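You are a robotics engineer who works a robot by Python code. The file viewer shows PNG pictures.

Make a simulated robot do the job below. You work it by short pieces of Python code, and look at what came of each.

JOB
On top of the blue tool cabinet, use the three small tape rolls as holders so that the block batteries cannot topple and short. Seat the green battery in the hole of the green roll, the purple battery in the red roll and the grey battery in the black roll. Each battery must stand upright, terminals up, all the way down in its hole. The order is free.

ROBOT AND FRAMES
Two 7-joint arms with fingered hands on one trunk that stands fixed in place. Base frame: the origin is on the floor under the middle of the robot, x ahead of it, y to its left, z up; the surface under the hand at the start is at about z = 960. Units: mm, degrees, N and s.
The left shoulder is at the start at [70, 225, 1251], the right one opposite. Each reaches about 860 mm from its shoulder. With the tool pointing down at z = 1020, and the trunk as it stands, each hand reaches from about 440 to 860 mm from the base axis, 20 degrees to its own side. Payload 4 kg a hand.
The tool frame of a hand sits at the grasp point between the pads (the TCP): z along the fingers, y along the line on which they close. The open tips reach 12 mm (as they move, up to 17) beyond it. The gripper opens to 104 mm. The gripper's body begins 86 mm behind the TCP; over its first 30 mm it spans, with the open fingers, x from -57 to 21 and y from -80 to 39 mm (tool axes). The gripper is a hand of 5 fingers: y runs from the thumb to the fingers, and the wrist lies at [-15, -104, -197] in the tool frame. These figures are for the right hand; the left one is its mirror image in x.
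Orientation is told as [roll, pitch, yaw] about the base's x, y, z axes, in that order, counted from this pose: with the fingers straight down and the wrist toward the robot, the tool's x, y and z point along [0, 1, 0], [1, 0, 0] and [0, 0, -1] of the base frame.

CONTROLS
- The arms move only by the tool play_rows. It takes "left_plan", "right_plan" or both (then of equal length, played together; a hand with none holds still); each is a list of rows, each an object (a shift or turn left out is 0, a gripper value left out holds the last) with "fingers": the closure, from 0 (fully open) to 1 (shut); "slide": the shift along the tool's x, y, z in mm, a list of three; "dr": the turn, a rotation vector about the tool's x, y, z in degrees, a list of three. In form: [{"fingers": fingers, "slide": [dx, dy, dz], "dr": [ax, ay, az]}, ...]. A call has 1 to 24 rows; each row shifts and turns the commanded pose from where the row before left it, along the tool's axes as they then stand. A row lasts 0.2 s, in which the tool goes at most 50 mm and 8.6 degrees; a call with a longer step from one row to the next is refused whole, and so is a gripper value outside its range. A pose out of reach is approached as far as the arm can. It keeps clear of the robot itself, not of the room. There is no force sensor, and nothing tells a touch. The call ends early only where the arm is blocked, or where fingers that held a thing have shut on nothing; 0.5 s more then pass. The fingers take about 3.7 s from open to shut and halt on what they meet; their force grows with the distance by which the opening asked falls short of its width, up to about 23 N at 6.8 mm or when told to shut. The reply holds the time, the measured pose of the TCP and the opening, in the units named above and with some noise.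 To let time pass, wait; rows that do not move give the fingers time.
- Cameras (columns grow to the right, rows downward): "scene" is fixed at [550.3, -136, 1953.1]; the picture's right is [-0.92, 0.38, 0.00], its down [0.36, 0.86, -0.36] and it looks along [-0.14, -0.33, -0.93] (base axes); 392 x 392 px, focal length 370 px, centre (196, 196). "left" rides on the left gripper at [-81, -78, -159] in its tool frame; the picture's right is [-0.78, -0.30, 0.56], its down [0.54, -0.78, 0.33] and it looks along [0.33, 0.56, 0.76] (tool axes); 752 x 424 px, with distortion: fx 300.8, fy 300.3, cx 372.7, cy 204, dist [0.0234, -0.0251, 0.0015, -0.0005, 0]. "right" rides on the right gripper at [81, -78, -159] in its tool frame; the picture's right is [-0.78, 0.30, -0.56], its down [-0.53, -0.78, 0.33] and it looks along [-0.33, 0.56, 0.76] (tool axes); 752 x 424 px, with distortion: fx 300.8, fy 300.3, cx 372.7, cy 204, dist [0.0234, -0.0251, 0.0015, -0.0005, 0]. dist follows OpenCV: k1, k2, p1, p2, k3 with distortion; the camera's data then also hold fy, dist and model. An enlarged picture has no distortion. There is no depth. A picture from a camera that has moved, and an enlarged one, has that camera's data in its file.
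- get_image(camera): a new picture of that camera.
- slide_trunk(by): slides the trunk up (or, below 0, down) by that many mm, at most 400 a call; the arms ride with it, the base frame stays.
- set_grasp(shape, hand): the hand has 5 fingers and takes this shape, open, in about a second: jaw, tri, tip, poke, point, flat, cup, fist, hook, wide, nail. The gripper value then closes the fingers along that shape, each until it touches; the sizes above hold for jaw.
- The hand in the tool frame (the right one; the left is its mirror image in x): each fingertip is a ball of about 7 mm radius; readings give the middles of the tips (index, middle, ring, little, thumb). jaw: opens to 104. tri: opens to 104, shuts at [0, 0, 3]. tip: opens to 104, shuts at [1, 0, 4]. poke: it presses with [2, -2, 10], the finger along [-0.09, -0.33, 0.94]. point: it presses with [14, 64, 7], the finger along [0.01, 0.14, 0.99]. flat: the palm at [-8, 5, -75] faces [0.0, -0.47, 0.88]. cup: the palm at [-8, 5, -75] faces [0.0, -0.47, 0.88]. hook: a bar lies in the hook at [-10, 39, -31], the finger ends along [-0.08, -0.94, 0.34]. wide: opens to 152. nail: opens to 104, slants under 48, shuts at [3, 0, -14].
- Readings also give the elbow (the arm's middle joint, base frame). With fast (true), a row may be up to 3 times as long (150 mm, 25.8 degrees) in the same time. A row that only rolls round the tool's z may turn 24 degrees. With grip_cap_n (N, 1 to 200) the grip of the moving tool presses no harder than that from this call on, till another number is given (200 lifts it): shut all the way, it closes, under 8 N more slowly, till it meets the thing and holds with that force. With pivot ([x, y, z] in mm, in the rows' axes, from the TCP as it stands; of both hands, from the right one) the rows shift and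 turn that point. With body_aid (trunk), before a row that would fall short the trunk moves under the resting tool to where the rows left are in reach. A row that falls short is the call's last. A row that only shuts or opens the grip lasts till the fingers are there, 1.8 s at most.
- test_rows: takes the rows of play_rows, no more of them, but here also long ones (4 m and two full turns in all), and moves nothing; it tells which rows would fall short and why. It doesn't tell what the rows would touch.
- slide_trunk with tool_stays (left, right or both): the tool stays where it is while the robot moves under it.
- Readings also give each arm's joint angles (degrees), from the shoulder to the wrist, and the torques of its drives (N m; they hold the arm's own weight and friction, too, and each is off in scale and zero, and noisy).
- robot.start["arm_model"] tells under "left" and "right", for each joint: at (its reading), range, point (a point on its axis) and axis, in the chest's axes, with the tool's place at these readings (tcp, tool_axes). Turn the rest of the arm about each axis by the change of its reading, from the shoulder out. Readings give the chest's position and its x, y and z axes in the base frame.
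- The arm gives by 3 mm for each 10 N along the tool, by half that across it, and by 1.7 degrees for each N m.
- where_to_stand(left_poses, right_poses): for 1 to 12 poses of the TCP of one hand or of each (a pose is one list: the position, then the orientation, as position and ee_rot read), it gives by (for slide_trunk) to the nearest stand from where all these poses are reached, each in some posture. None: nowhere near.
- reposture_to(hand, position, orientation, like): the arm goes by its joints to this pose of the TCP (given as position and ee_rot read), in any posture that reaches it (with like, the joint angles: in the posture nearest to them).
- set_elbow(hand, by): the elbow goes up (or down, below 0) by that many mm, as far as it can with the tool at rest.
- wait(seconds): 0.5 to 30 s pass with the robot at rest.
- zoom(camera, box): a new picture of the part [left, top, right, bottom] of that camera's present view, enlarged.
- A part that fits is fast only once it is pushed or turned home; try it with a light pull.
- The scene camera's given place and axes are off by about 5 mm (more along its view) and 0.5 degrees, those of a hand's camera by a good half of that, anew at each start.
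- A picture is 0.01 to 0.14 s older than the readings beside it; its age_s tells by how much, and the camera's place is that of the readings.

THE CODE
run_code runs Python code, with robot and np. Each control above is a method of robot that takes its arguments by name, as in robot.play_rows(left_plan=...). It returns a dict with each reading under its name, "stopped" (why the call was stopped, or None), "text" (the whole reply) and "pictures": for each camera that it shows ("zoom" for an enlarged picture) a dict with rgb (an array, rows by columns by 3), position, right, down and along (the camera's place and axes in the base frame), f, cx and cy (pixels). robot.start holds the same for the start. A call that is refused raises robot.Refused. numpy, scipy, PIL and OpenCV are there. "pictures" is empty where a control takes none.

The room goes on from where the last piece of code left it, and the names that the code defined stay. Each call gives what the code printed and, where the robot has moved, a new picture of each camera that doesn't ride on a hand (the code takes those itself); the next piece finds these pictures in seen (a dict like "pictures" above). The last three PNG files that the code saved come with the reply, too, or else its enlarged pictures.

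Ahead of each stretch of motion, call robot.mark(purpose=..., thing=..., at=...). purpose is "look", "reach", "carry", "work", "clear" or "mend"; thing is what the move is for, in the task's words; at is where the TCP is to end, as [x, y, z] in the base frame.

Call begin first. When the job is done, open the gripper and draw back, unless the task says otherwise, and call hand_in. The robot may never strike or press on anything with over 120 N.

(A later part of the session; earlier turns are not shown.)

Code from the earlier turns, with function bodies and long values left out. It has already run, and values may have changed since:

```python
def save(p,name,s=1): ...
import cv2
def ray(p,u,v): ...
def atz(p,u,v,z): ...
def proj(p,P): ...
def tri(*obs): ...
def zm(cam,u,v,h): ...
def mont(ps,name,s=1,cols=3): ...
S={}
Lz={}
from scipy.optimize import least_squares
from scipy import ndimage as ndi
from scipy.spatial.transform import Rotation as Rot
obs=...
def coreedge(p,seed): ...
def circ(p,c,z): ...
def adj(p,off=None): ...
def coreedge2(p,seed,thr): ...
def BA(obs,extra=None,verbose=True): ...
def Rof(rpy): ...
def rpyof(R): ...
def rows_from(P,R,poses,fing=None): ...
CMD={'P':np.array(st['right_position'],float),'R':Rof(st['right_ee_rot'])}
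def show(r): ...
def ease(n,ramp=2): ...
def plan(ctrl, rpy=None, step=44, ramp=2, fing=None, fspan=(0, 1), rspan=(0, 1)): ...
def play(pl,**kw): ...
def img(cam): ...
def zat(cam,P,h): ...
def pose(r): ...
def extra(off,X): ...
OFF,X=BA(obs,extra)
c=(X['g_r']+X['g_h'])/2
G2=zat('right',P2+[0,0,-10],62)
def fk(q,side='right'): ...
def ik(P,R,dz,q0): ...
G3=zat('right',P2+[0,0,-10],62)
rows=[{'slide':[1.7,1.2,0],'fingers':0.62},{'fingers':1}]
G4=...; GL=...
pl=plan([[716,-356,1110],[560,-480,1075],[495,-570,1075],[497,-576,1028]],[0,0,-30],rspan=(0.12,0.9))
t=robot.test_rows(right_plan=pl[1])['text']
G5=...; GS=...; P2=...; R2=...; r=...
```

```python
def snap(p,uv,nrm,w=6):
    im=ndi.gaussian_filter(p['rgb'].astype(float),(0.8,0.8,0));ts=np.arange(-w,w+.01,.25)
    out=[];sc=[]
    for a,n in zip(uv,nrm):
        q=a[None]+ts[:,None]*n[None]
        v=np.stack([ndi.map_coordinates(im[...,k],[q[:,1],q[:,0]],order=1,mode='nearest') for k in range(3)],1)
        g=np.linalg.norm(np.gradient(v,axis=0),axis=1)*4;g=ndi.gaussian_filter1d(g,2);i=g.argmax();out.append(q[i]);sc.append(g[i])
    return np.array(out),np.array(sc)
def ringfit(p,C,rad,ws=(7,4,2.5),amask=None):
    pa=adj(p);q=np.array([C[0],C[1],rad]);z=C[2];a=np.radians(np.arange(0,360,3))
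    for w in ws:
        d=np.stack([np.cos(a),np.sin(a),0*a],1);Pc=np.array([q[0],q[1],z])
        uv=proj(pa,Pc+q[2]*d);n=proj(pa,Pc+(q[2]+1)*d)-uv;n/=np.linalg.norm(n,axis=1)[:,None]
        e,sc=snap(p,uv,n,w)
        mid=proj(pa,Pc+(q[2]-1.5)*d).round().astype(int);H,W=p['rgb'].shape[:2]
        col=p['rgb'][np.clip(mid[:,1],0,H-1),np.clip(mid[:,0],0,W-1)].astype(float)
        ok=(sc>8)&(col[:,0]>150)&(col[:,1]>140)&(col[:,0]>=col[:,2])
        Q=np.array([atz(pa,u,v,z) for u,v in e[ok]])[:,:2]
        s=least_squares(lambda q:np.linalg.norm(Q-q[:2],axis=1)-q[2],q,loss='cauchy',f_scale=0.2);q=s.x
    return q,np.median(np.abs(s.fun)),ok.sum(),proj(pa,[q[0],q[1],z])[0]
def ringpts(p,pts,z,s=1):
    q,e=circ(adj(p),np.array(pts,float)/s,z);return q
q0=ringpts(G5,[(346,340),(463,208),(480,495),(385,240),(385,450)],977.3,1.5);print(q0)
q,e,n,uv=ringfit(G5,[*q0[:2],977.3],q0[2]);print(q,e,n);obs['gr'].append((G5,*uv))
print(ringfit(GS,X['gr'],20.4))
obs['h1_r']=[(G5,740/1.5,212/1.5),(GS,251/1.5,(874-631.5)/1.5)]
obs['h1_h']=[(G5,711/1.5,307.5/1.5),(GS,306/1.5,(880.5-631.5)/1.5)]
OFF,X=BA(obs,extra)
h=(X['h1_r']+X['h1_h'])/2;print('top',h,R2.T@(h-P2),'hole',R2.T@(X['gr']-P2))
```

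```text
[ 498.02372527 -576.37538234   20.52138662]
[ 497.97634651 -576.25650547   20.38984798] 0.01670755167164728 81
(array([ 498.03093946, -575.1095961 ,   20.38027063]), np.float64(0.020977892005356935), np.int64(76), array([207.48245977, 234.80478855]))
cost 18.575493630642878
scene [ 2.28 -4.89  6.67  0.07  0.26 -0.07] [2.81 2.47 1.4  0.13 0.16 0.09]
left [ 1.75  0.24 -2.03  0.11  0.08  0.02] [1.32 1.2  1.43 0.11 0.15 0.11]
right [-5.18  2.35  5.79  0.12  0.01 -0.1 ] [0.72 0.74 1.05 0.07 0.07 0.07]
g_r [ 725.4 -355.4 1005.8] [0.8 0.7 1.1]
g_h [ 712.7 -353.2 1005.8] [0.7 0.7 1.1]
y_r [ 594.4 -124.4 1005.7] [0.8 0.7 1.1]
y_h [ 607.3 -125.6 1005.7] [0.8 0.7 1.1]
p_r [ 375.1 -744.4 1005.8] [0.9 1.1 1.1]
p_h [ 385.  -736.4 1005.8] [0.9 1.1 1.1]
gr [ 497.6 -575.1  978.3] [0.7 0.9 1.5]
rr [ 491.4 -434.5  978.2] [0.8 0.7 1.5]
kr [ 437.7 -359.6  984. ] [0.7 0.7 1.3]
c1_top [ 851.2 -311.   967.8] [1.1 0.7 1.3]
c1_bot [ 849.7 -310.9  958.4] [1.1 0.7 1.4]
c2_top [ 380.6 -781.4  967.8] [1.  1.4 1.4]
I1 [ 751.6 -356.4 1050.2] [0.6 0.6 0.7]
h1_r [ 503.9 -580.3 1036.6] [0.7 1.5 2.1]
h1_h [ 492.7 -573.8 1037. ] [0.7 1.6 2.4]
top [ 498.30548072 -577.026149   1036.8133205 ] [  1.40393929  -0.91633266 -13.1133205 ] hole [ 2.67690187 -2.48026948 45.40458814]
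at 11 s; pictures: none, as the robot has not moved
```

```python
from scipy.spatial import ConvexHull
_g=np.random.RandomState(0).randn(250,3);_g/=np.linalg.norm(_g,axis=1)[:,None]
DIM=np.array([26.5,17.5,45.3,1.8,3.2])
def bmodel(q,D):  # q: terminal-top middle, yaw (hex->round), tilts about base x,y
    R=Rot.from_rotvec(np.radians([q[4],q[5],0])).as_matrix()@Rot.from_euler('z',q[3],degrees=True).as_matrix()
    W,T,H,rr,th=D
    cs=np.array([[a*(W/2-rr),b*(T/2-rr),z] for a in(-1,1) for b in(-1,1) for z in(-th-rr,-th-H+rr)])
    pts=(cs[:,None]+rr*_g[None]).reshape(-1,3)
    return pts@R.T+q[:3],np.array([[6.4,0,0],[-6.4,0,0]])@R.T+q[:3],q[:3]+R@[0,0,-th-H]
def bedges(p,q,D,w):
    pa=adj(p);uv=proj(pa,bmodel(q,D)[0]);hv=ConvexHull(uv).vertices;I=[];
    for a,b in zip(hv,np.roll(hv,-1)):
        L=np.linalg.norm(uv[b]-uv[a]);m=int(L/3+.5)
        for t in (np.arange(m)+.5)/max(m,1): I.append((a,b,t))
    a=np.array([i[0] for i in I]);b=np.array([i[1] for i in I]);t=np.array([i[2] for i in I])[:,None]
    d=uv[b]-uv[a];n=np.stack([d[:,1],-d[:,0]],1);n/=np.linalg.norm(n,axis=1)[:,None]
    e,sc=snap(p,uv[a]*(1-t)+uv[b]*t,n,w);ok=sc>5
    return a[ok],b[ok],t[ok],n[ok],e[ok]
def bfit(p,term,q,free,D=None,fitD=False,ws=(7,4,2.5,2)):
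    D=DIM.copy() if D is None else D.copy();q=np.array(q,float);pa=adj(p)
    for w in ws:
        a,b,t,n,e=bedges(p,q,D,w)
        def un(x):
            qq=q.copy();qq[free]=x[:len(free)];return qq,(x[len(free):] if fitD else D)
        def f(x):
            qq,DD=un(x);pts,tm,_=bmodel(qq,DD)
            return np.r_[((proj(pa,pts[a])*(1-t)+proj(pa,pts[b])*t-e)*n).sum(1),np.tile((proj(pa,tm)-term).ravel(),6)]
        s=least_squares(f,np.r_[q[free],D] if fitD else q[free],loss='cauchy',f_scale=0.7);q,D=un(s.x)
    return q,D,np.median(np.abs(s.fun))
def bdraw(p,q,D=None,circles=()):
    D=DIM if D is None else D;pa=adj(p);im=cv2.resize(p['rgb'],None,fx=2,fy=2,interpolation=cv2.INTER_CUBIC)
    pts,tm,bt=bmodel(q,D);uv=proj(pa,pts);f=lambda a:(a*2+.5).round().astype(np.int32)
    cv2.polylines(im,[f(uv[ConvexHull(uv).vertices])],True,(255,0,0),1)
    for a in f(proj(pa,tm)): cv2.circle(im,tuple(int(k) for k in a),3,(255,0,0),-1)
    for C,rad in circles:
        a=np.linspace(0,6.283,90);cv2.polylines(im,[f(proj(pa,np.array(C)+rad*np.stack([np.cos(a),np.sin(a),0*a],1)))],True,(0,0,255),1)
    return im
def binit(p,term,z):
    a,b=[atz(adj(p),*t,z) for t in term];return np.r_[(a+b)/2,np.degrees(np.arctan2(*(a-b)[1::-1])),0,0]
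np.set_printoptions(precision=2,suppress=True)
Ds=[]
for i in(3,4,5):
    p=obs['g_r'][i][0];term=np.array([obs['g_r'][i][1:],obs['g_h'][i][1:]])
    q,D,e=bfit(p,term,binit(p,term,1005.8),[0,1,3],fitD=True);print(q,D,e);Ds.append(D)
DIM=np.mean(Ds,0)
term=np.array([[667,229],[639,326]])/1.5
q4,_,e=bfit(G4,term,binit(G4,term,1005.8),[0,1,3,4,5]);print('G4',q4,e)
term=np.array([[740,212],[711,307.5]])/1.5
q5,_,e=bfit(G5,term,binit(G5,term,P2[2]+9.9),[0,1,3,4,5]);print('G5',q5,e,bmodel(q5,DIM)[2])
print('free z',bfit(G5,term,q5,[0,1,2,3,4,5]))
for z in(976,977,978,979): print(z,ringfit(G5,[498,-576,z],20.4)[0],ringfit(S['gr'],[497.6,-575.1,z],20.4)[0])
print('inner',ringpts(G5,[(366,340),(463,229),(480,471),(400,257),(400,434)],977.5,1.5))
save(bdraw(G5,q5,circles=[([498,-576.2,977.5],20.4)]),'a.png')
```

```text
[ 719.19 -353.67 1005.8    -9.61    0.      0.  ] [26.09 17.06 44.2   2.07  2.83] 0.06803939387680202
[ 718.67 -354.86 1005.8    -9.56    0.      0.  ] [26.12 17.01 44.24  2.13  2.71] 0.01270030048128163
[ 719.33 -354.39 1005.8    -9.57    0.      0.  ] [26.07 16.98 44.09  2.07  2.58] 0.012934046938339508
G4 [ 718.35 -354.11 1005.8    -8.84   -0.23    0.08] 0.24684990353224437
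G5 [ 498.83 -579.51 1033.6   -29.51    2.13    0.51] 0.39478546802086567 [ 498.41 -577.77  986.75]
free z (array([ 498.56, -578.32, 1034.99,  -29.54,    1.47,    0.4 ]), array([26.09, 17.02, 44.18,  2.09,  2.71]), np.float64(0.3261677993598713))
976 [ 497.92 -576.63   20.57] [ 497.59 -576.13   20.42]
977 [ 497.78 -576.09   20.47] [ 497.64 -575.68   20.4 ]
978 [ 497.65 -575.54   20.36] [ 497.69 -575.23   20.37]
979 [ 497.51 -575.     20.26] [ 497.74 -574.78   20.35]
inner [ 497.76 -575.75   17.31]
at 11 s; pictures: a.png
```

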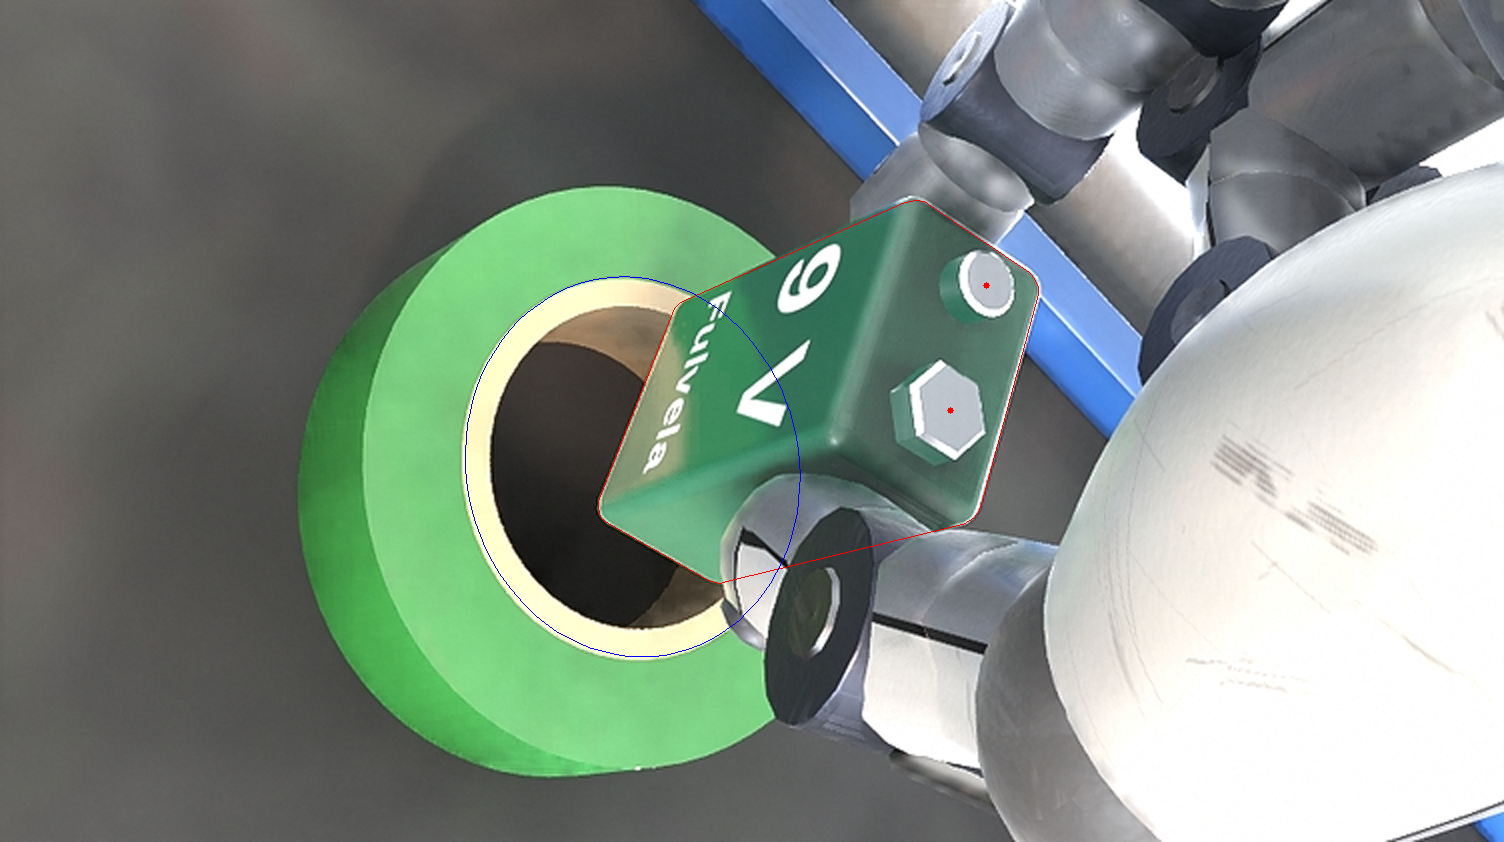

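```python
CMD['P'],CMD['R']=pose(r)
robot.mark(purpose='carry',thing='green battery',at=[497.7,-576.6,995.3])
Rk=CMD['R'];poses=[(np.array([497.7,-576.6,z]),Rk) for z in(1020,1013,1005,998.5,995.3)]
r=play((poses,rows_from(CMD['P'],Rk,poses)));P2,R2=pose(r)
G6=zat('right',P2+[0,0,-15],62);GS=zat('scene',P2+[0,0,-5],25)
mont([G6,GS],'b.png',cols=1,s=1.5)
print(ringfit(G6,[497.7,-575.8,977.5],20.4)[0],ringfit(GS,[497.7,-575.5,977.5],20.4)[0])
```

```text
5 rows; cmd [ 497.7 -576.6  995.3] [  0.    0.  -29.9]
t 12.4 stopped None pos [498.0, -573.2, 997.3] rot [-0.1, 0.0, -29.9] open 24.4
 tips [[0.7, 18.4, 3.6], [-9.5, -2.9, -59.1], [-24.9, -3.8, -65.8], [-36.9, -5.1, -70.8], [-0.5, -17.5, 1.8]] 
 joints [-14.9, 107.3, -7.3, 97.3, 72.1, -39.3, 56.0] elbow [115.4, -539.9, 1316.1] 
 tq [8.42, 13.12, 5.64, -1.63, -0.65, 0.37, 0.01] chest [0.2, -0.3, 1228.9] left [435.8, -71.5, 1255.8]
[ 497.47 -575.06   20.28] [ 497.64 -575.05   20.35]
at 12 s; pictures: scene, b.png
```

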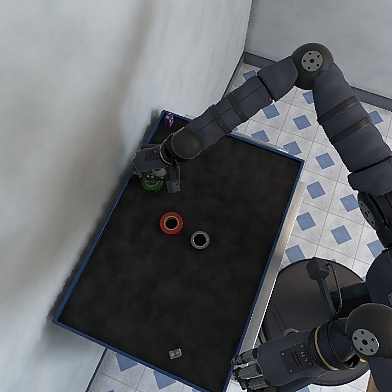

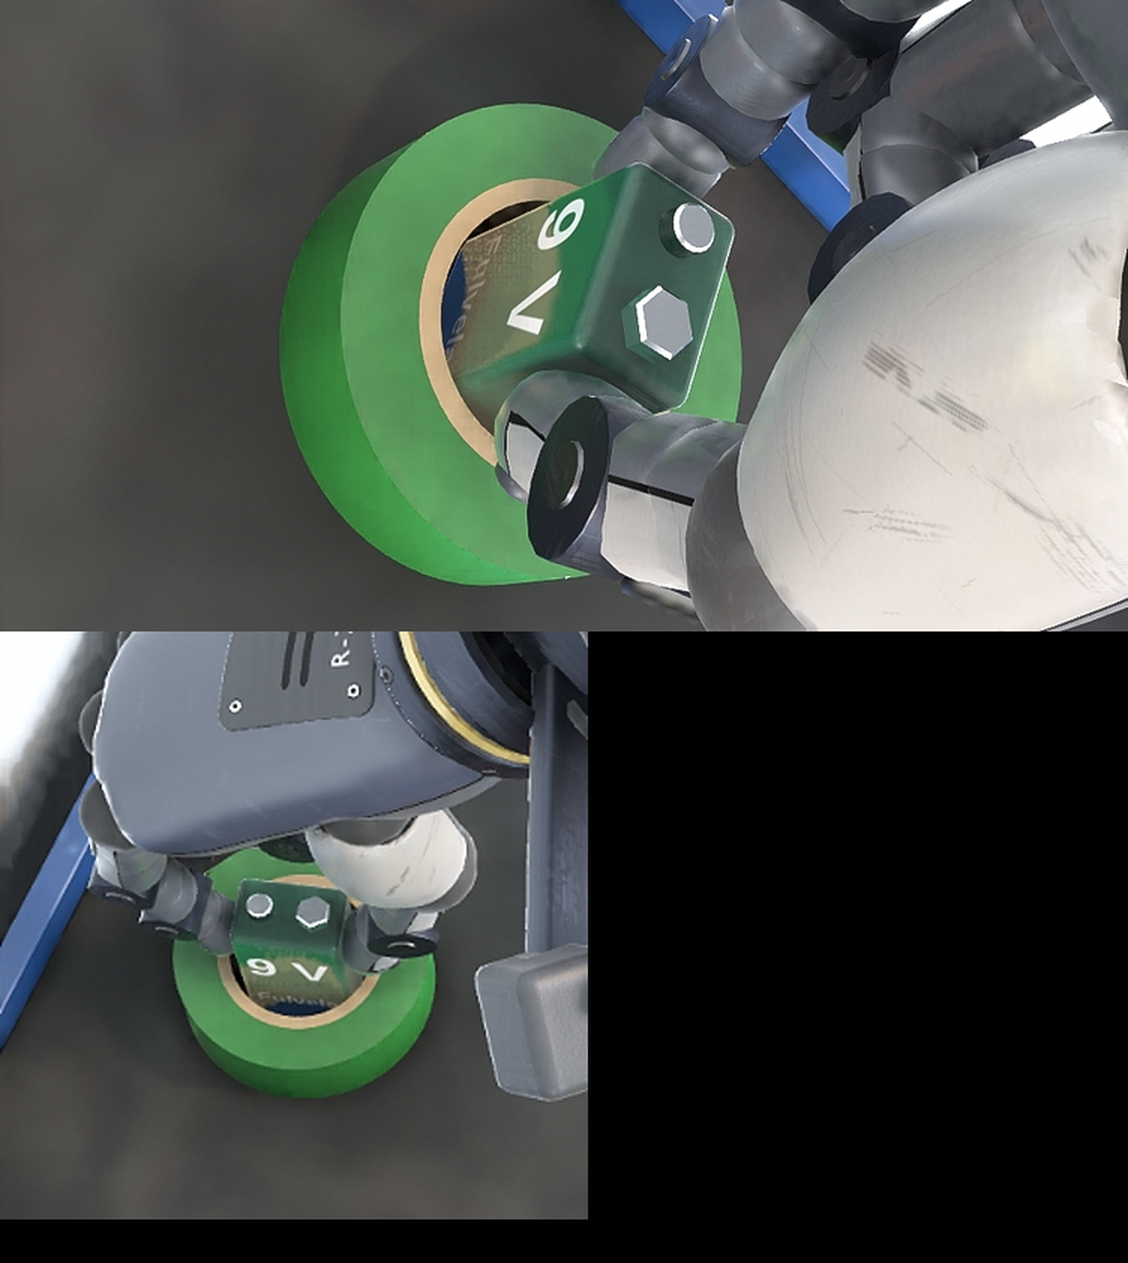

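```python
CMD['P'],CMD['R']=pose(r);Rk=CMD['R']
poses=[(np.array([497.8,-575,995.3]),Rk)]*2
r=play((poses,rows_from(CMD['P'],Rk,poses)))
if r['right_position'][2]<996.8:
    robot.mark(purpose='clear',thing='green battery',at=[498,-575,1050])
    r=robot.play_rows(right_plan=[{'fingers':0.62}]);show(r)
P2,R2=pose(r)
G7=zat('right',P2+R2@[0,20,-20],100);GS=zat('scene',P2+R2@[0,15,-40],28)
mont([G7,GS],'b.png',cols=1,s=2)
```

```text
2 rows; cmd [ 497.8 -575.   995.3] [ -0.1   0.  -29.9]
t 12.9 stopped None pos [499.0, -574.5, 997.0] rot [-0.1, 0.0, -29.9] open 24.4
 tips [[0.7, 18.4, 3.6], [-9.5, -2.9, -59.1], [-24.9, -3.8, -65.8], [-36.9, -5.1, -70.8], [-0.5, -17.5, 1.8]] 
 joints [-15.0, 107.1, -7.3, 97.1, 72.1, -39.1, 55.8] elbow [115.0, -538.7, 1315.4] 
 tq [8.1, 13.21, 5.67, -1.7, -0.71, 0.4, 0.05] chest [0.2, -0.3, 1228.9] left [435.8, -71.4, 1255.8]
at 13 s; pictures: scene, b.png
```

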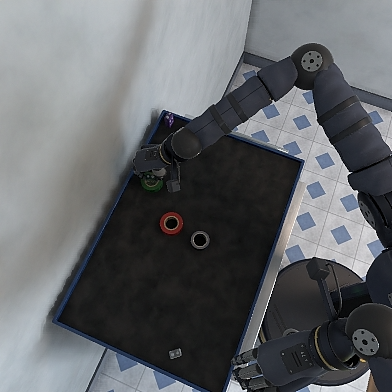

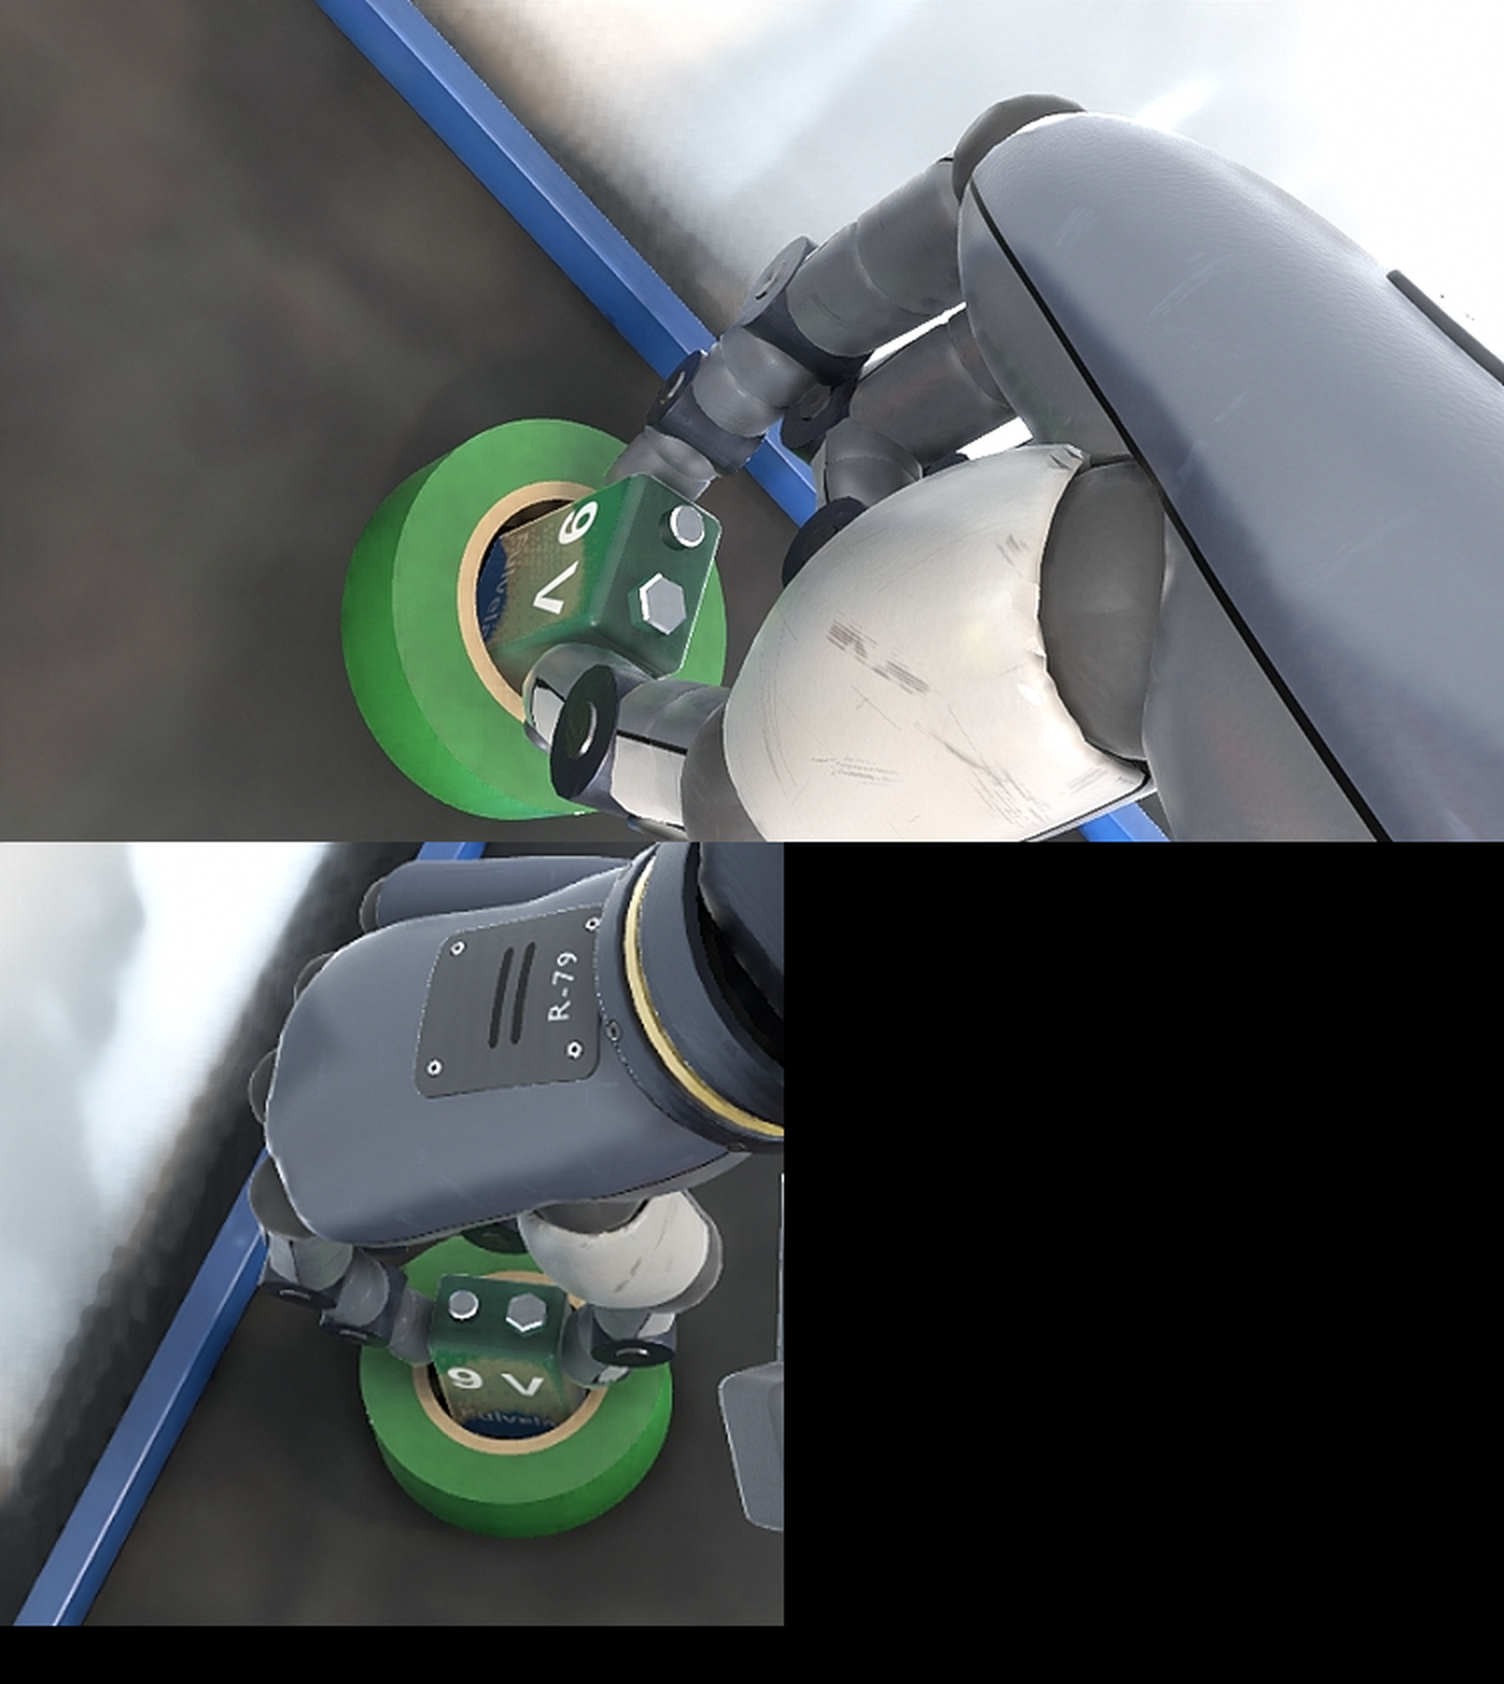

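```python
tl=lambda P:R2.T@(P-P2)
def onx(p,u,v,x):
    o,d=ray(adj(p),u,v);o=tl(o);d=R2.T@d;return o+d*(x-o[0])/d[0]
def onz(p,u,v,z):
    o,d=ray(adj(p),u,v);o=tl(o);d=R2.T@d;return o+d*(z-o[2])/d[2]
for n,a,b in[('PIP',(770,282),(301,453)),('DIP',(676,390),(350,491)),('thumb',(582,731),(633,509)),('hex',(661,603),(527,468))]:
    Q,e=tri((adj(G7),a[0]/2,a[1]/2),(adj(GS),b[0]/2,b[1]/2));print(n,tl(Q),e)
for z in(-20,-30,-40): print('PIP outer',onz(GS,261/2,436/2,z))
for z in(-60,-70,-80): print('MCP',onz(GS,249/2,353/2,z),onz(GS,248/2,245/2,z),onz(GS,297/2,145/2,z),onz(GS,360/2,72/2,z))
for x in(10,14,18): print('PIP outer r',onx(G7,797/2,237/2,x))
print('view dir',R2.T@ray(adj(GS),130,218)[1])
e=X['c1_top']-X['c2_top'];ew=e/np.linalg.norm(e);nw=np.array([ew[1],-ew[0],0]);print(nw,np.degrees(np.arctan2(nw[1],nw[0])))
pc=(X['p_r']+X['p_h'])/2;print('purple',pc,(pc-X['c2_top'])@nw,(pc-X['c2_top'])@ew)
for p,u,v in[(S['w'],204,249),(Lz['w'],457,245),(Lz['w'],255,215)]: print('base',(atz(adj(p),u,v,0)-X['c2_top'])@nw)
for h in(60,80,100,120):
  print(h,np.array([(atz(adj(p),u,v,h)-X['c2_top'])@nw for p,u,v in[(S['w'],1023-784,53),(S['w'],1040-784,60),(Lz['w'],1330-752,210),(Lz['w'],1330-752,222)]]))
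term=np.array([[429,288],[381,364]])/2
print(bfit(S['pb2'],term,binit(S['pb2'],term,1005.8),[0,1,3]))
```

```text
PIP [ 11.67  32.55 -32.55] [0.0, 0.0]
DIP [ 7.16 27.24 -6.47] [0.4, 0.4]
thumb [  8.44 -30.49 -16.23] [0.3, 0.3]
hex [  0.34  -7.47 -11.11] [0.3, 0.3]
PIP outer [  3.79  43.85 -20.  ]
PIP outer [  8.01  41.49 -30.  ]
PIP outer [ 12.22  39.14 -40.  ]
MCP [  4.02  39.9  -60.  ] [-18.3   44.34 -60.  ] [-40.53  39.   -60.  ] [-57.67  29.84 -60.  ]
MCP [  8.42  37.48 -70.  ] [-13.64  41.88 -70.  ] [-35.63  36.6  -70.  ] [-52.57  27.53 -70.  ]
MCP [ 12.83  35.07 -80.  ] [ -8.99  39.41 -80.  ] [-30.73  34.2  -80.  ] [-47.48  25.23 -80.  ]
PIP outer r [ 10.    42.22 -33.11]
PIP outer r [ 14.    35.34 -39.78]
PIP outer r [ 18.    28.45 -46.46]
view dir [-0.38  0.21  0.9 ]
[ 0.71 -0.71  0.  ] -45.0096513291863
purple [ 380.04 -740.4  1005.78] -29.38612215293316 28.589525453423363
base 13.118347519257773
base 13.641279069156946
base 13.05218739034684
60 [32.68 21.44 35.58 26.11]
80 [28.77 17.65 28.36 19.03]
100 [24.87 13.87 21.14 11.96]
120 [20.97 10.08 13.93  4.88]
(array([ 380.13, -740.33, 1005.8 , -139.9 ,    0.  ,    0.  ]), array([26.09, 17.02, 44.18,  2.09,  2.71]), np.float64(0.483514503115793))
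at 13 s; pictures: none, as the robot has not moved
```

```python
CMD['P'],CMD['R']=pose(r)
pl=plan([[499,-574.5,1110],[400,-620,1045],[335,-700,1050],[377,-737.3,1030]],[0,-4,-49.9],rspan=(0.15,0.85),fing=0.69,fspan=(0.3,1),step=40,ramp=3)
print(np.array([np.r_[p,(p-X['c2_top'])@nw] for p,_ in pl[0]]).round(0))
pl=(pl[0],[{'fingers':0.62}]+pl[1])
t=robot.test_rows(right_plan=pl[1]+[{'slide':[0,0,17]}]*2)['text'];print(t)
```

```text
[[ 499. -575. 1007.  -63.]
 [ 496. -576. 1026.  -64.]
 [ 482. -584. 1050.  -68.]
 [ 451. -603. 1062.  -76.]
 [ 420. -627. 1060.  -81.]
 [ 393. -654. 1054.  -81.]
 [ 372. -686. 1046.  -74.]
 [ 365. -713. 1039.  -59.]
 [ 371. -730. 1033.  -43.]
 [ 377. -737. 1030.  -34.]]
every row is in reach
right fingertips at the last pose, as now bent (base frame): [[388.0, -751.0, 991.0], [364.0, -739.0, 1053.0], [351.0, -748.0, 1059.0], [341.0, -755.0, 1064.0], [364.0, -724.0, 991.0]]
at 13 s; pictures: scene
```

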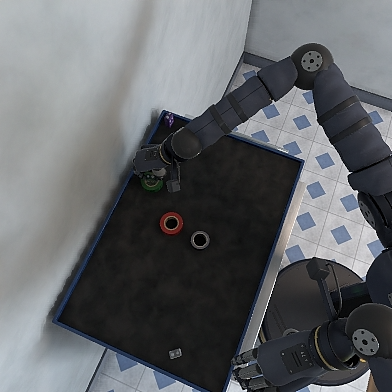

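```python
robot.mark(purpose='clear',thing='green battery',at=[499,-575,997])
r=robot.play_rows(right_plan=[{'fingers':0.62}]);show(r)
assert r['right_opening']>35
robot.mark(purpose='reach',thing='purple battery',at=[380,-740.3,996])
r=play((pl[0],pl[1][1:]));P2,R2=pose(r)
Q1=zat('right',P2+[0,0,-15],70);QS=zat('scene',P2+[0,0,10],25);GS=zat('scene',[498,-575,985],20)
mont([Q1],'a.png',s=2);mont([QS,GS],'b.png',s=2)
print(proj(adj(Q1),[X['p_r'],X['p_h']])*2)
```

```text
t 14.2 stopped None pos [497.0, -575.0, 995.2] rot [-0.1, 0.0, -29.9] open 39.5
 tips [[-0.1, 26.8, 3.9], [-8.5, -4.3, -48.9], [-25.3, -6.2, -59.5], [-37.6, -7.8, -64.2], [0.4, -27.5, 3.4]] 
 joints [-14.7, 107.1, -7.6, 97.2, 71.9, -39.1, 55.9] elbow [112.4, -540.2, 1314.6] 
 tq [7.73, 13.66, 5.55, -1.6, -0.54, 0.34, -0.01] chest [0.2, -0.2, 1228.9] left [435.7, -71.4, 1255.8]
10 rows; cmd [ 377.  -737.3 1030. ] [ -0.   -4.  -49.9]
t 16.7 stopped None pos [372.6, -736.2, 1025.1] rot [0.3, -4.2, -50.0] open 32.6
 tips [[0.2, 23.0, 3.4], [-9.0, -4.0, -46.7], [-25.0, -6.0, -56.0], [-36.2, -7.6, -62.8], [-0.5, -25.3, 3.5]] 
 joints [16.9, 116.5, -52.4, 90.0, 80.9, -27.1, 55.7] elbow [42.2, -527.4, 1360.6] 
 tq [3.45, 15.48, 4.38, -2.5, -0.54, 0.45, 0.0] chest [-0.2, -0.5, 1229.7] left [435.6, -71.3, 1255.9]
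[[778.29 388.3 ]
 [688.58 332.29]]
at 17 s; pictures: scene, a.png, b.png
```

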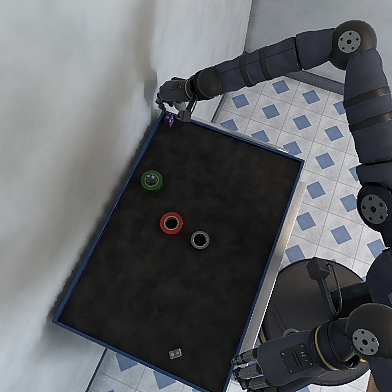

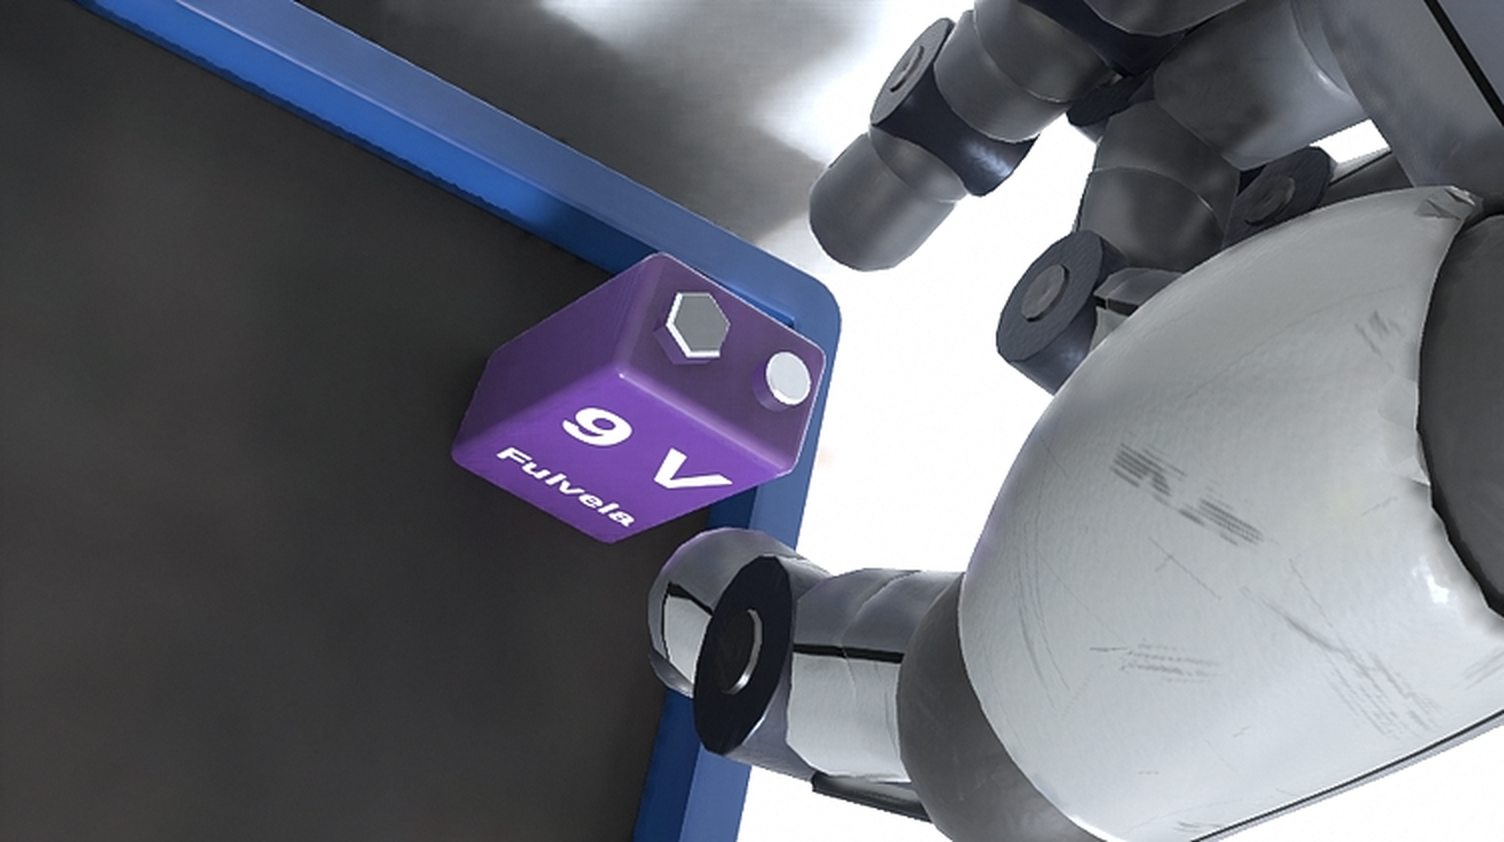

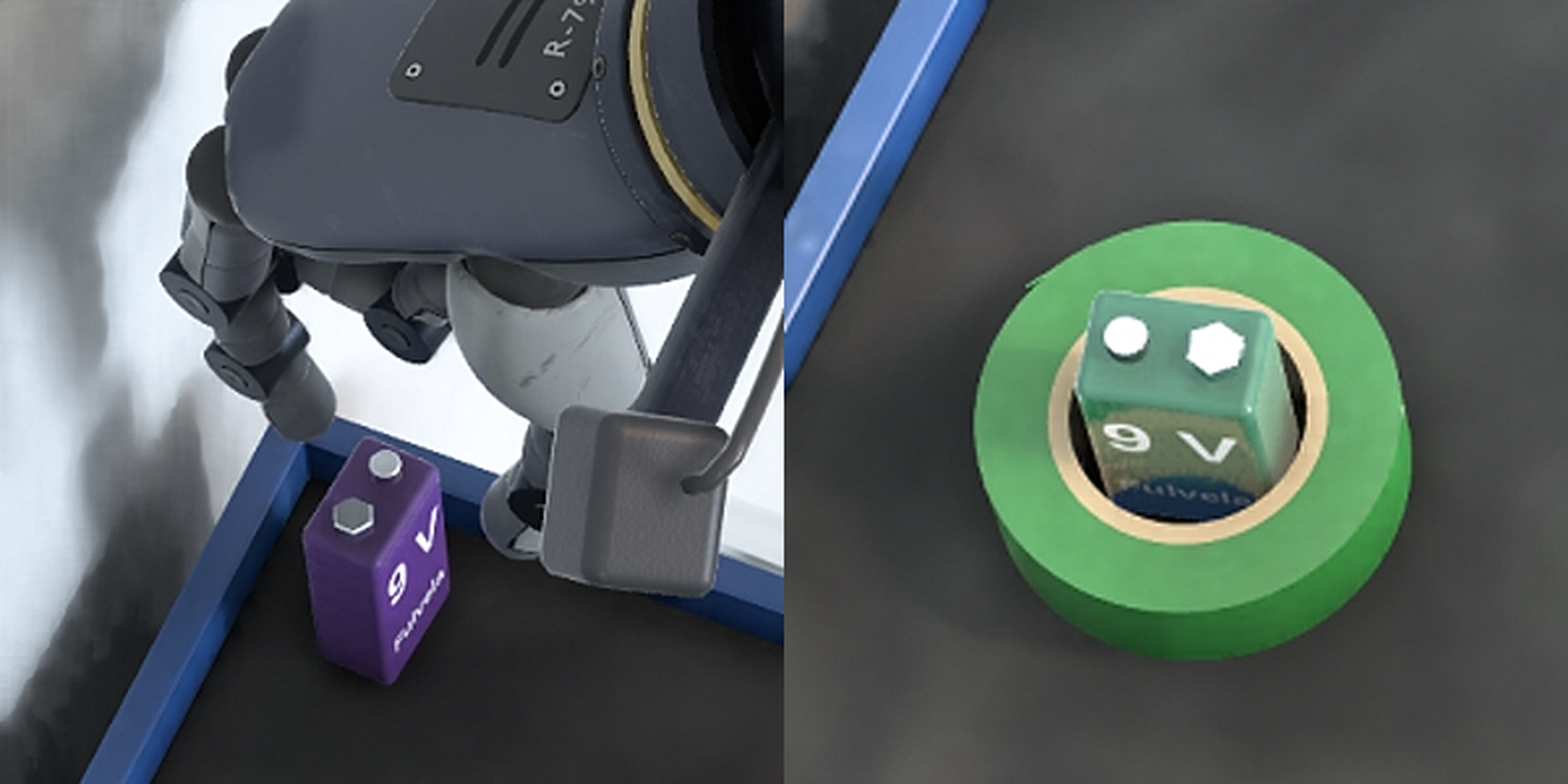

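```python
term=np.array([[788,377],[699,324]])/2
qp,_,e=bfit(Q1,term,binit(Q1,term,1005.8),[0,1,3]);print(qp,e,bfit(Q1,term,qp,[0,1,2,3])[0])
print('cam in tool',R2.T@(Q1['position']-P2),R2.T@(img('right')['position']-P2))
obs['p_r'].append((Q1,*term[0]));obs['p_h'].append((Q1,*term[1]))
CMD['P']=np.array([375,-737.8,1028.2]);Rk=CMD['R']
tg=(qp[:2]+np.array([380.1,-740.3]))/2;print(tg)
poses=[(np.r_[CMD['P'][:2]*(1-a)+tg*a,z],Rk) for a,z in((.55,1024),(.95,1016),(1,1007),(1,999.5),(1,996))]
r=play((poses,rows_from(CMD['P'],Rk,poses)));P2,R2=pose(r)
Q2=zat('right',P2+[0,0,-5],70);QS=zat('scene',P2+[0,0,20],25)
mont([Q2,QS],'a.png',s=1.5,cols=1)
print(proj(adj(Q2),[X['p_r'],X['p_h']])*1.5,R2.T@(np.r_[tg,992]-P2))
```

```text
[ 380.59 -742.16 1005.8  -139.55    0.      0.  ] 0.24116076597727584 [ 380.66 -743.32 1003.55 -140.      0.      0.  ]
cam in tool [  81.96  -76.96 -159.14] [  81.96  -76.96 -159.14]
[ 380.35 -741.23]
5 rows; cmd [ 380.3 -741.2  996. ] [ -0.   -4.  -49.9]
t 18.1 stopped None pos [379.2, -740.8, 994.0] rot [0.3, -4.1, -50.0] open 32.6
 tips [[0.2, 23.0, 3.4], [-9.0, -4.0, -46.7], [-25.0, -6.0, -56.0], [-36.2, -7.6, -62.8], [-0.5, -25.3, 3.5]] 
 joints [15.5, 112.1, -52.3, 87.6, 75.4, -26.1, 59.5] elbow [55.0, -533.4, 1340.9] 
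 tq [4.39, 16.07, 4.59, -2.39, -0.5, 0.31, 0.03] chest [-0.1, -0.6, 1229.7] left [435.7, -71.5, 1255.8]
[[671.21 307.27]
 [597.02 258.79]] [0.59 0.92 2.07]
at 18 s; pictures: scene, a.png
```

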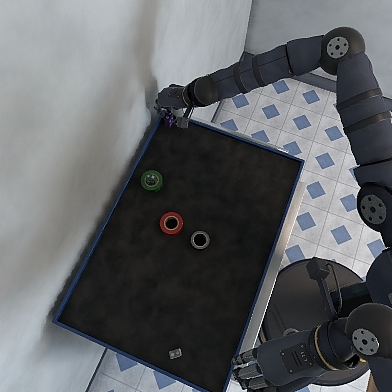

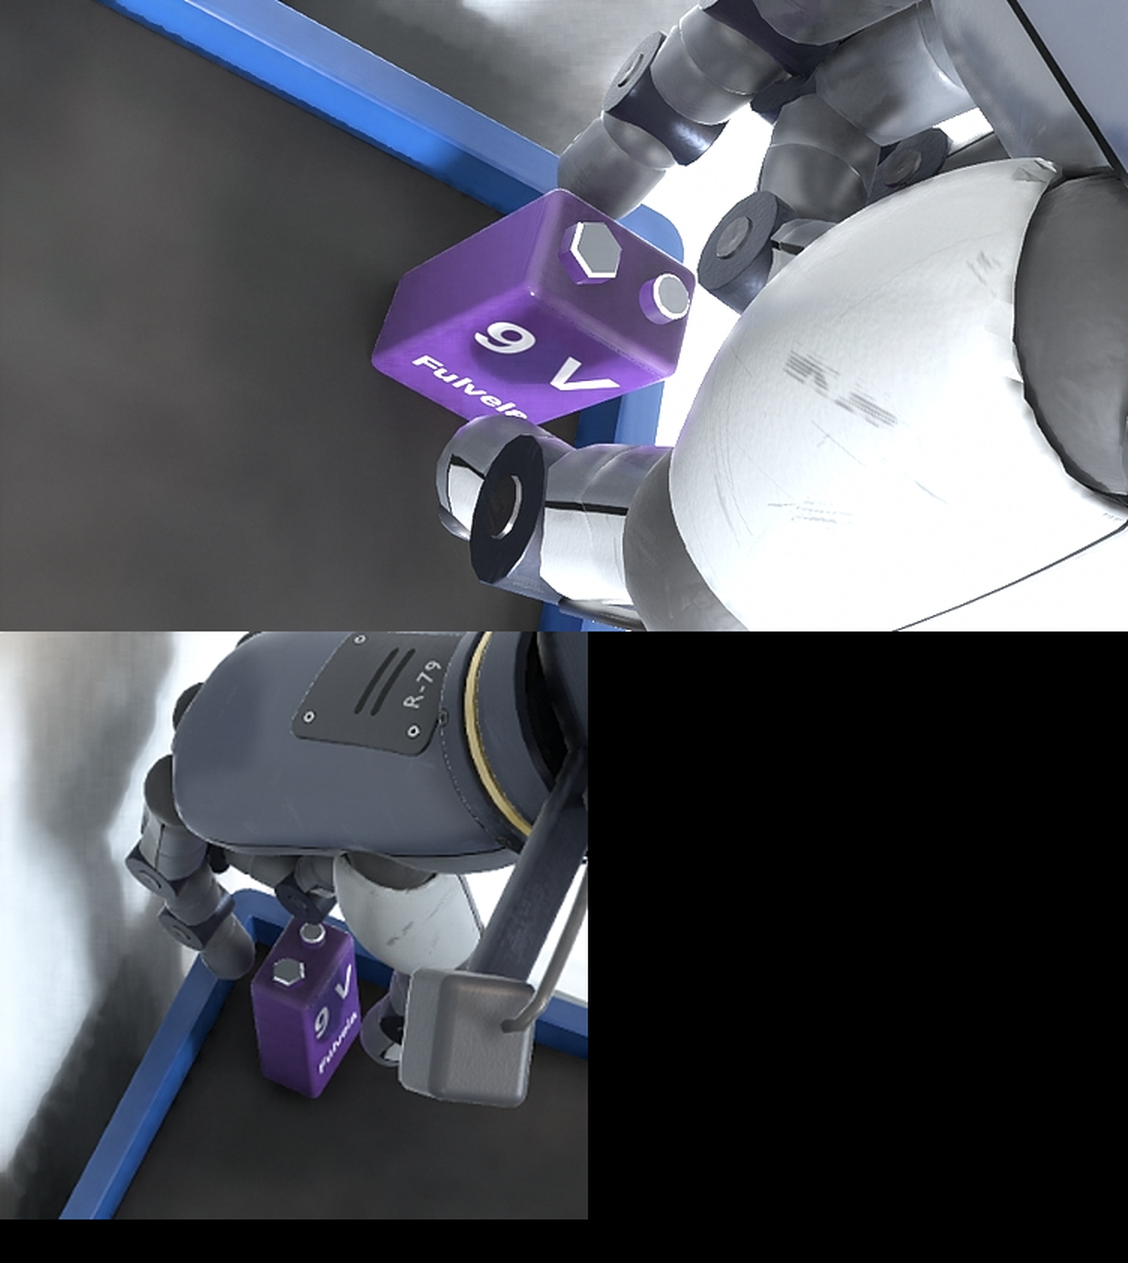

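```python
Pn=CMD['P']+Rk@[0,1.2,-1.0];poses=[(Pn,Rk)]*2
r=play((poses,[{'slide':[0,1.2,-1.0],'fingers':0.74},{'fingers':1}]),grip_cap_n=10);P2,R2=pose(r)
Q3=zat('right',P2+[0,0,-5],70);QS=zat('scene',P2+[0,0,20],25)
mont([Q3,QS],'a.png',s=1.5,cols=1);Pgrip=P2.copy();Rgrip=R2.copy();Cgrip=CMD['P'].copy()
```

```text
2 rows; cmd [ 381.1 -742.1  997.1] [ -0.   -4.  -49.9]
t 19.9 stopped None pos [381.1, -740.9, 995.5] rot [0.3, -4.1, -50.0] open 14.6
 tips [[0.8, 13.3, 3.0], [-8.6, -2.8, -52.2], [-25.4, -7.4, -61.7], [-36.6, -7.5, -65.4], [-0.1, -13.2, 3.1]] 
 joints [15.5, 112.1, -52.1, 87.4, 75.9, -26.3, 58.9] elbow [55.0, -533.4, 1340.9] 
 tq [4.35, 15.42, 4.74, -2.54, -0.47, 0.33, -0.02] chest [-0.0, -0.5, 1229.7] left [435.7, -71.4, 1255.8]
at 20 s; pictures: scene, a.png
```

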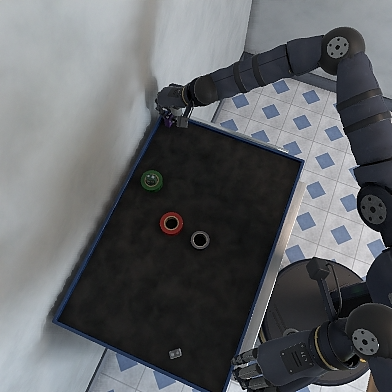

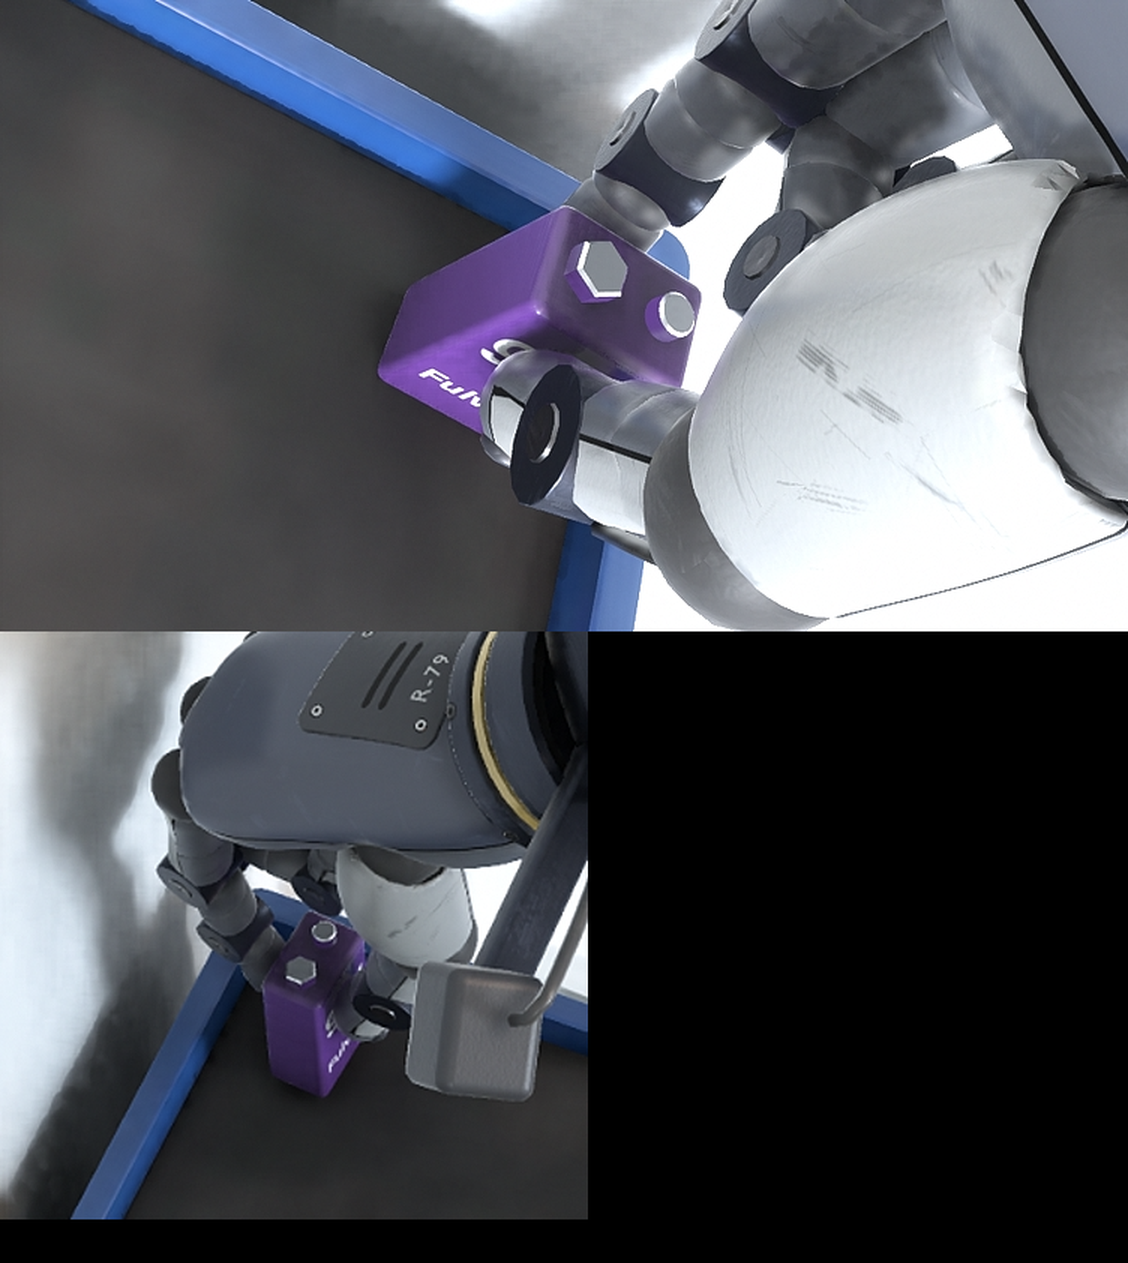

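```python
term=np.array([[677,313.5],[603,268.5]])/1.5
q3,_,e=bfit(Q3,term,binit(Q3,term,1005.8),[0,1,3,4,5]);print(q3,e,Rgrip.T@(q3[:3]-Pgrip))
pl=plan([[371,-732,1105],[385,-590,1075],[488,-441,1075],[491.2,-434.8,1031]],[0,-4,-30],rspan=(0.15,0.9),ramp=3)
print(np.array([np.r_[p,(p-X['c2_top'])@nw] for p,_ in pl[0]]).round(0))
t=robot.test_rows(right_plan=pl[1]+[{'slide':[0,0,17]}]*2)['text'];print(t)
if t.startswith('every'):
    robot.mark(purpose='carry',thing='purple battery',at=[491.2,-434.8,995.5])
    r=play(pl);P2,R2=pose(r)
    Q4=zat('right',P2+[0,0,-25],62);QS=zat('scene',P2+[0,0,-25],25);QL=zat('left',P2+[0,0,-25],35)
    mont([Q4,QL,QS],'b.png',cols=1,s=1.5)
```

```text
[ 380.31 -741.47 1005.8  -139.47   -1.14   -1.12] 0.26768698630542553 [ -0.92   0.67 -10.28]
[[ 380. -741. 1008.  -29.]
 [ 379. -734. 1027.  -35.]
 [ 380. -713. 1051.  -49.]
 [ 386. -675. 1068.  -71.]
 [ 397. -635. 1074.  -92.]
 [ 411. -595. 1075. -111.]
 [ 427. -555. 1073. -127.]
 [ 445. -517. 1068. -141.]
 [ 464. -480. 1061. -154.]
 [ 479. -454. 1051. -162.]
 [ 489. -439. 1040. -166.]
 [ 491. -435. 1031. -167.]]
every row is in reach
right fingertips at the last pose, as now bent (base frame): [[505.0, -440.0, 997.0], [482.0, -438.0, 1050.0], [471.0, -451.0, 1059.0], [465.0, -460.0, 1064.0], [481.0, -428.0, 995.0]]
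12 rows; cmd [ 491.2 -434.8 1031. ] [  0.  -4. -30.]
t 22.8 stopped None pos [490.6, -435.1, 1034.5] rot [0.4, -4.2, -30.3] open 14.5
 tips [[0.8, 13.3, 3.0], [-7.6, -2.3, -59.1], [-25.7, -4.7, -65.0], [-37.3, -5.2, -70.9], [-0.1, -13.2, 3.1]] 
 joints [-18.6, 115.0, 2.6, 120.9, 55.6, -52.5, 89.3] elbow [133.2, -524.5, 1358.2] 
 tq [8.41, 9.82, 4.81, -1.29, -1.07, 0.1, 0.03] chest [-0.0, -0.7, 1229.5] left [435.7, -71.6, 1255.7]
at 23 s; pictures: scene, b.png
```

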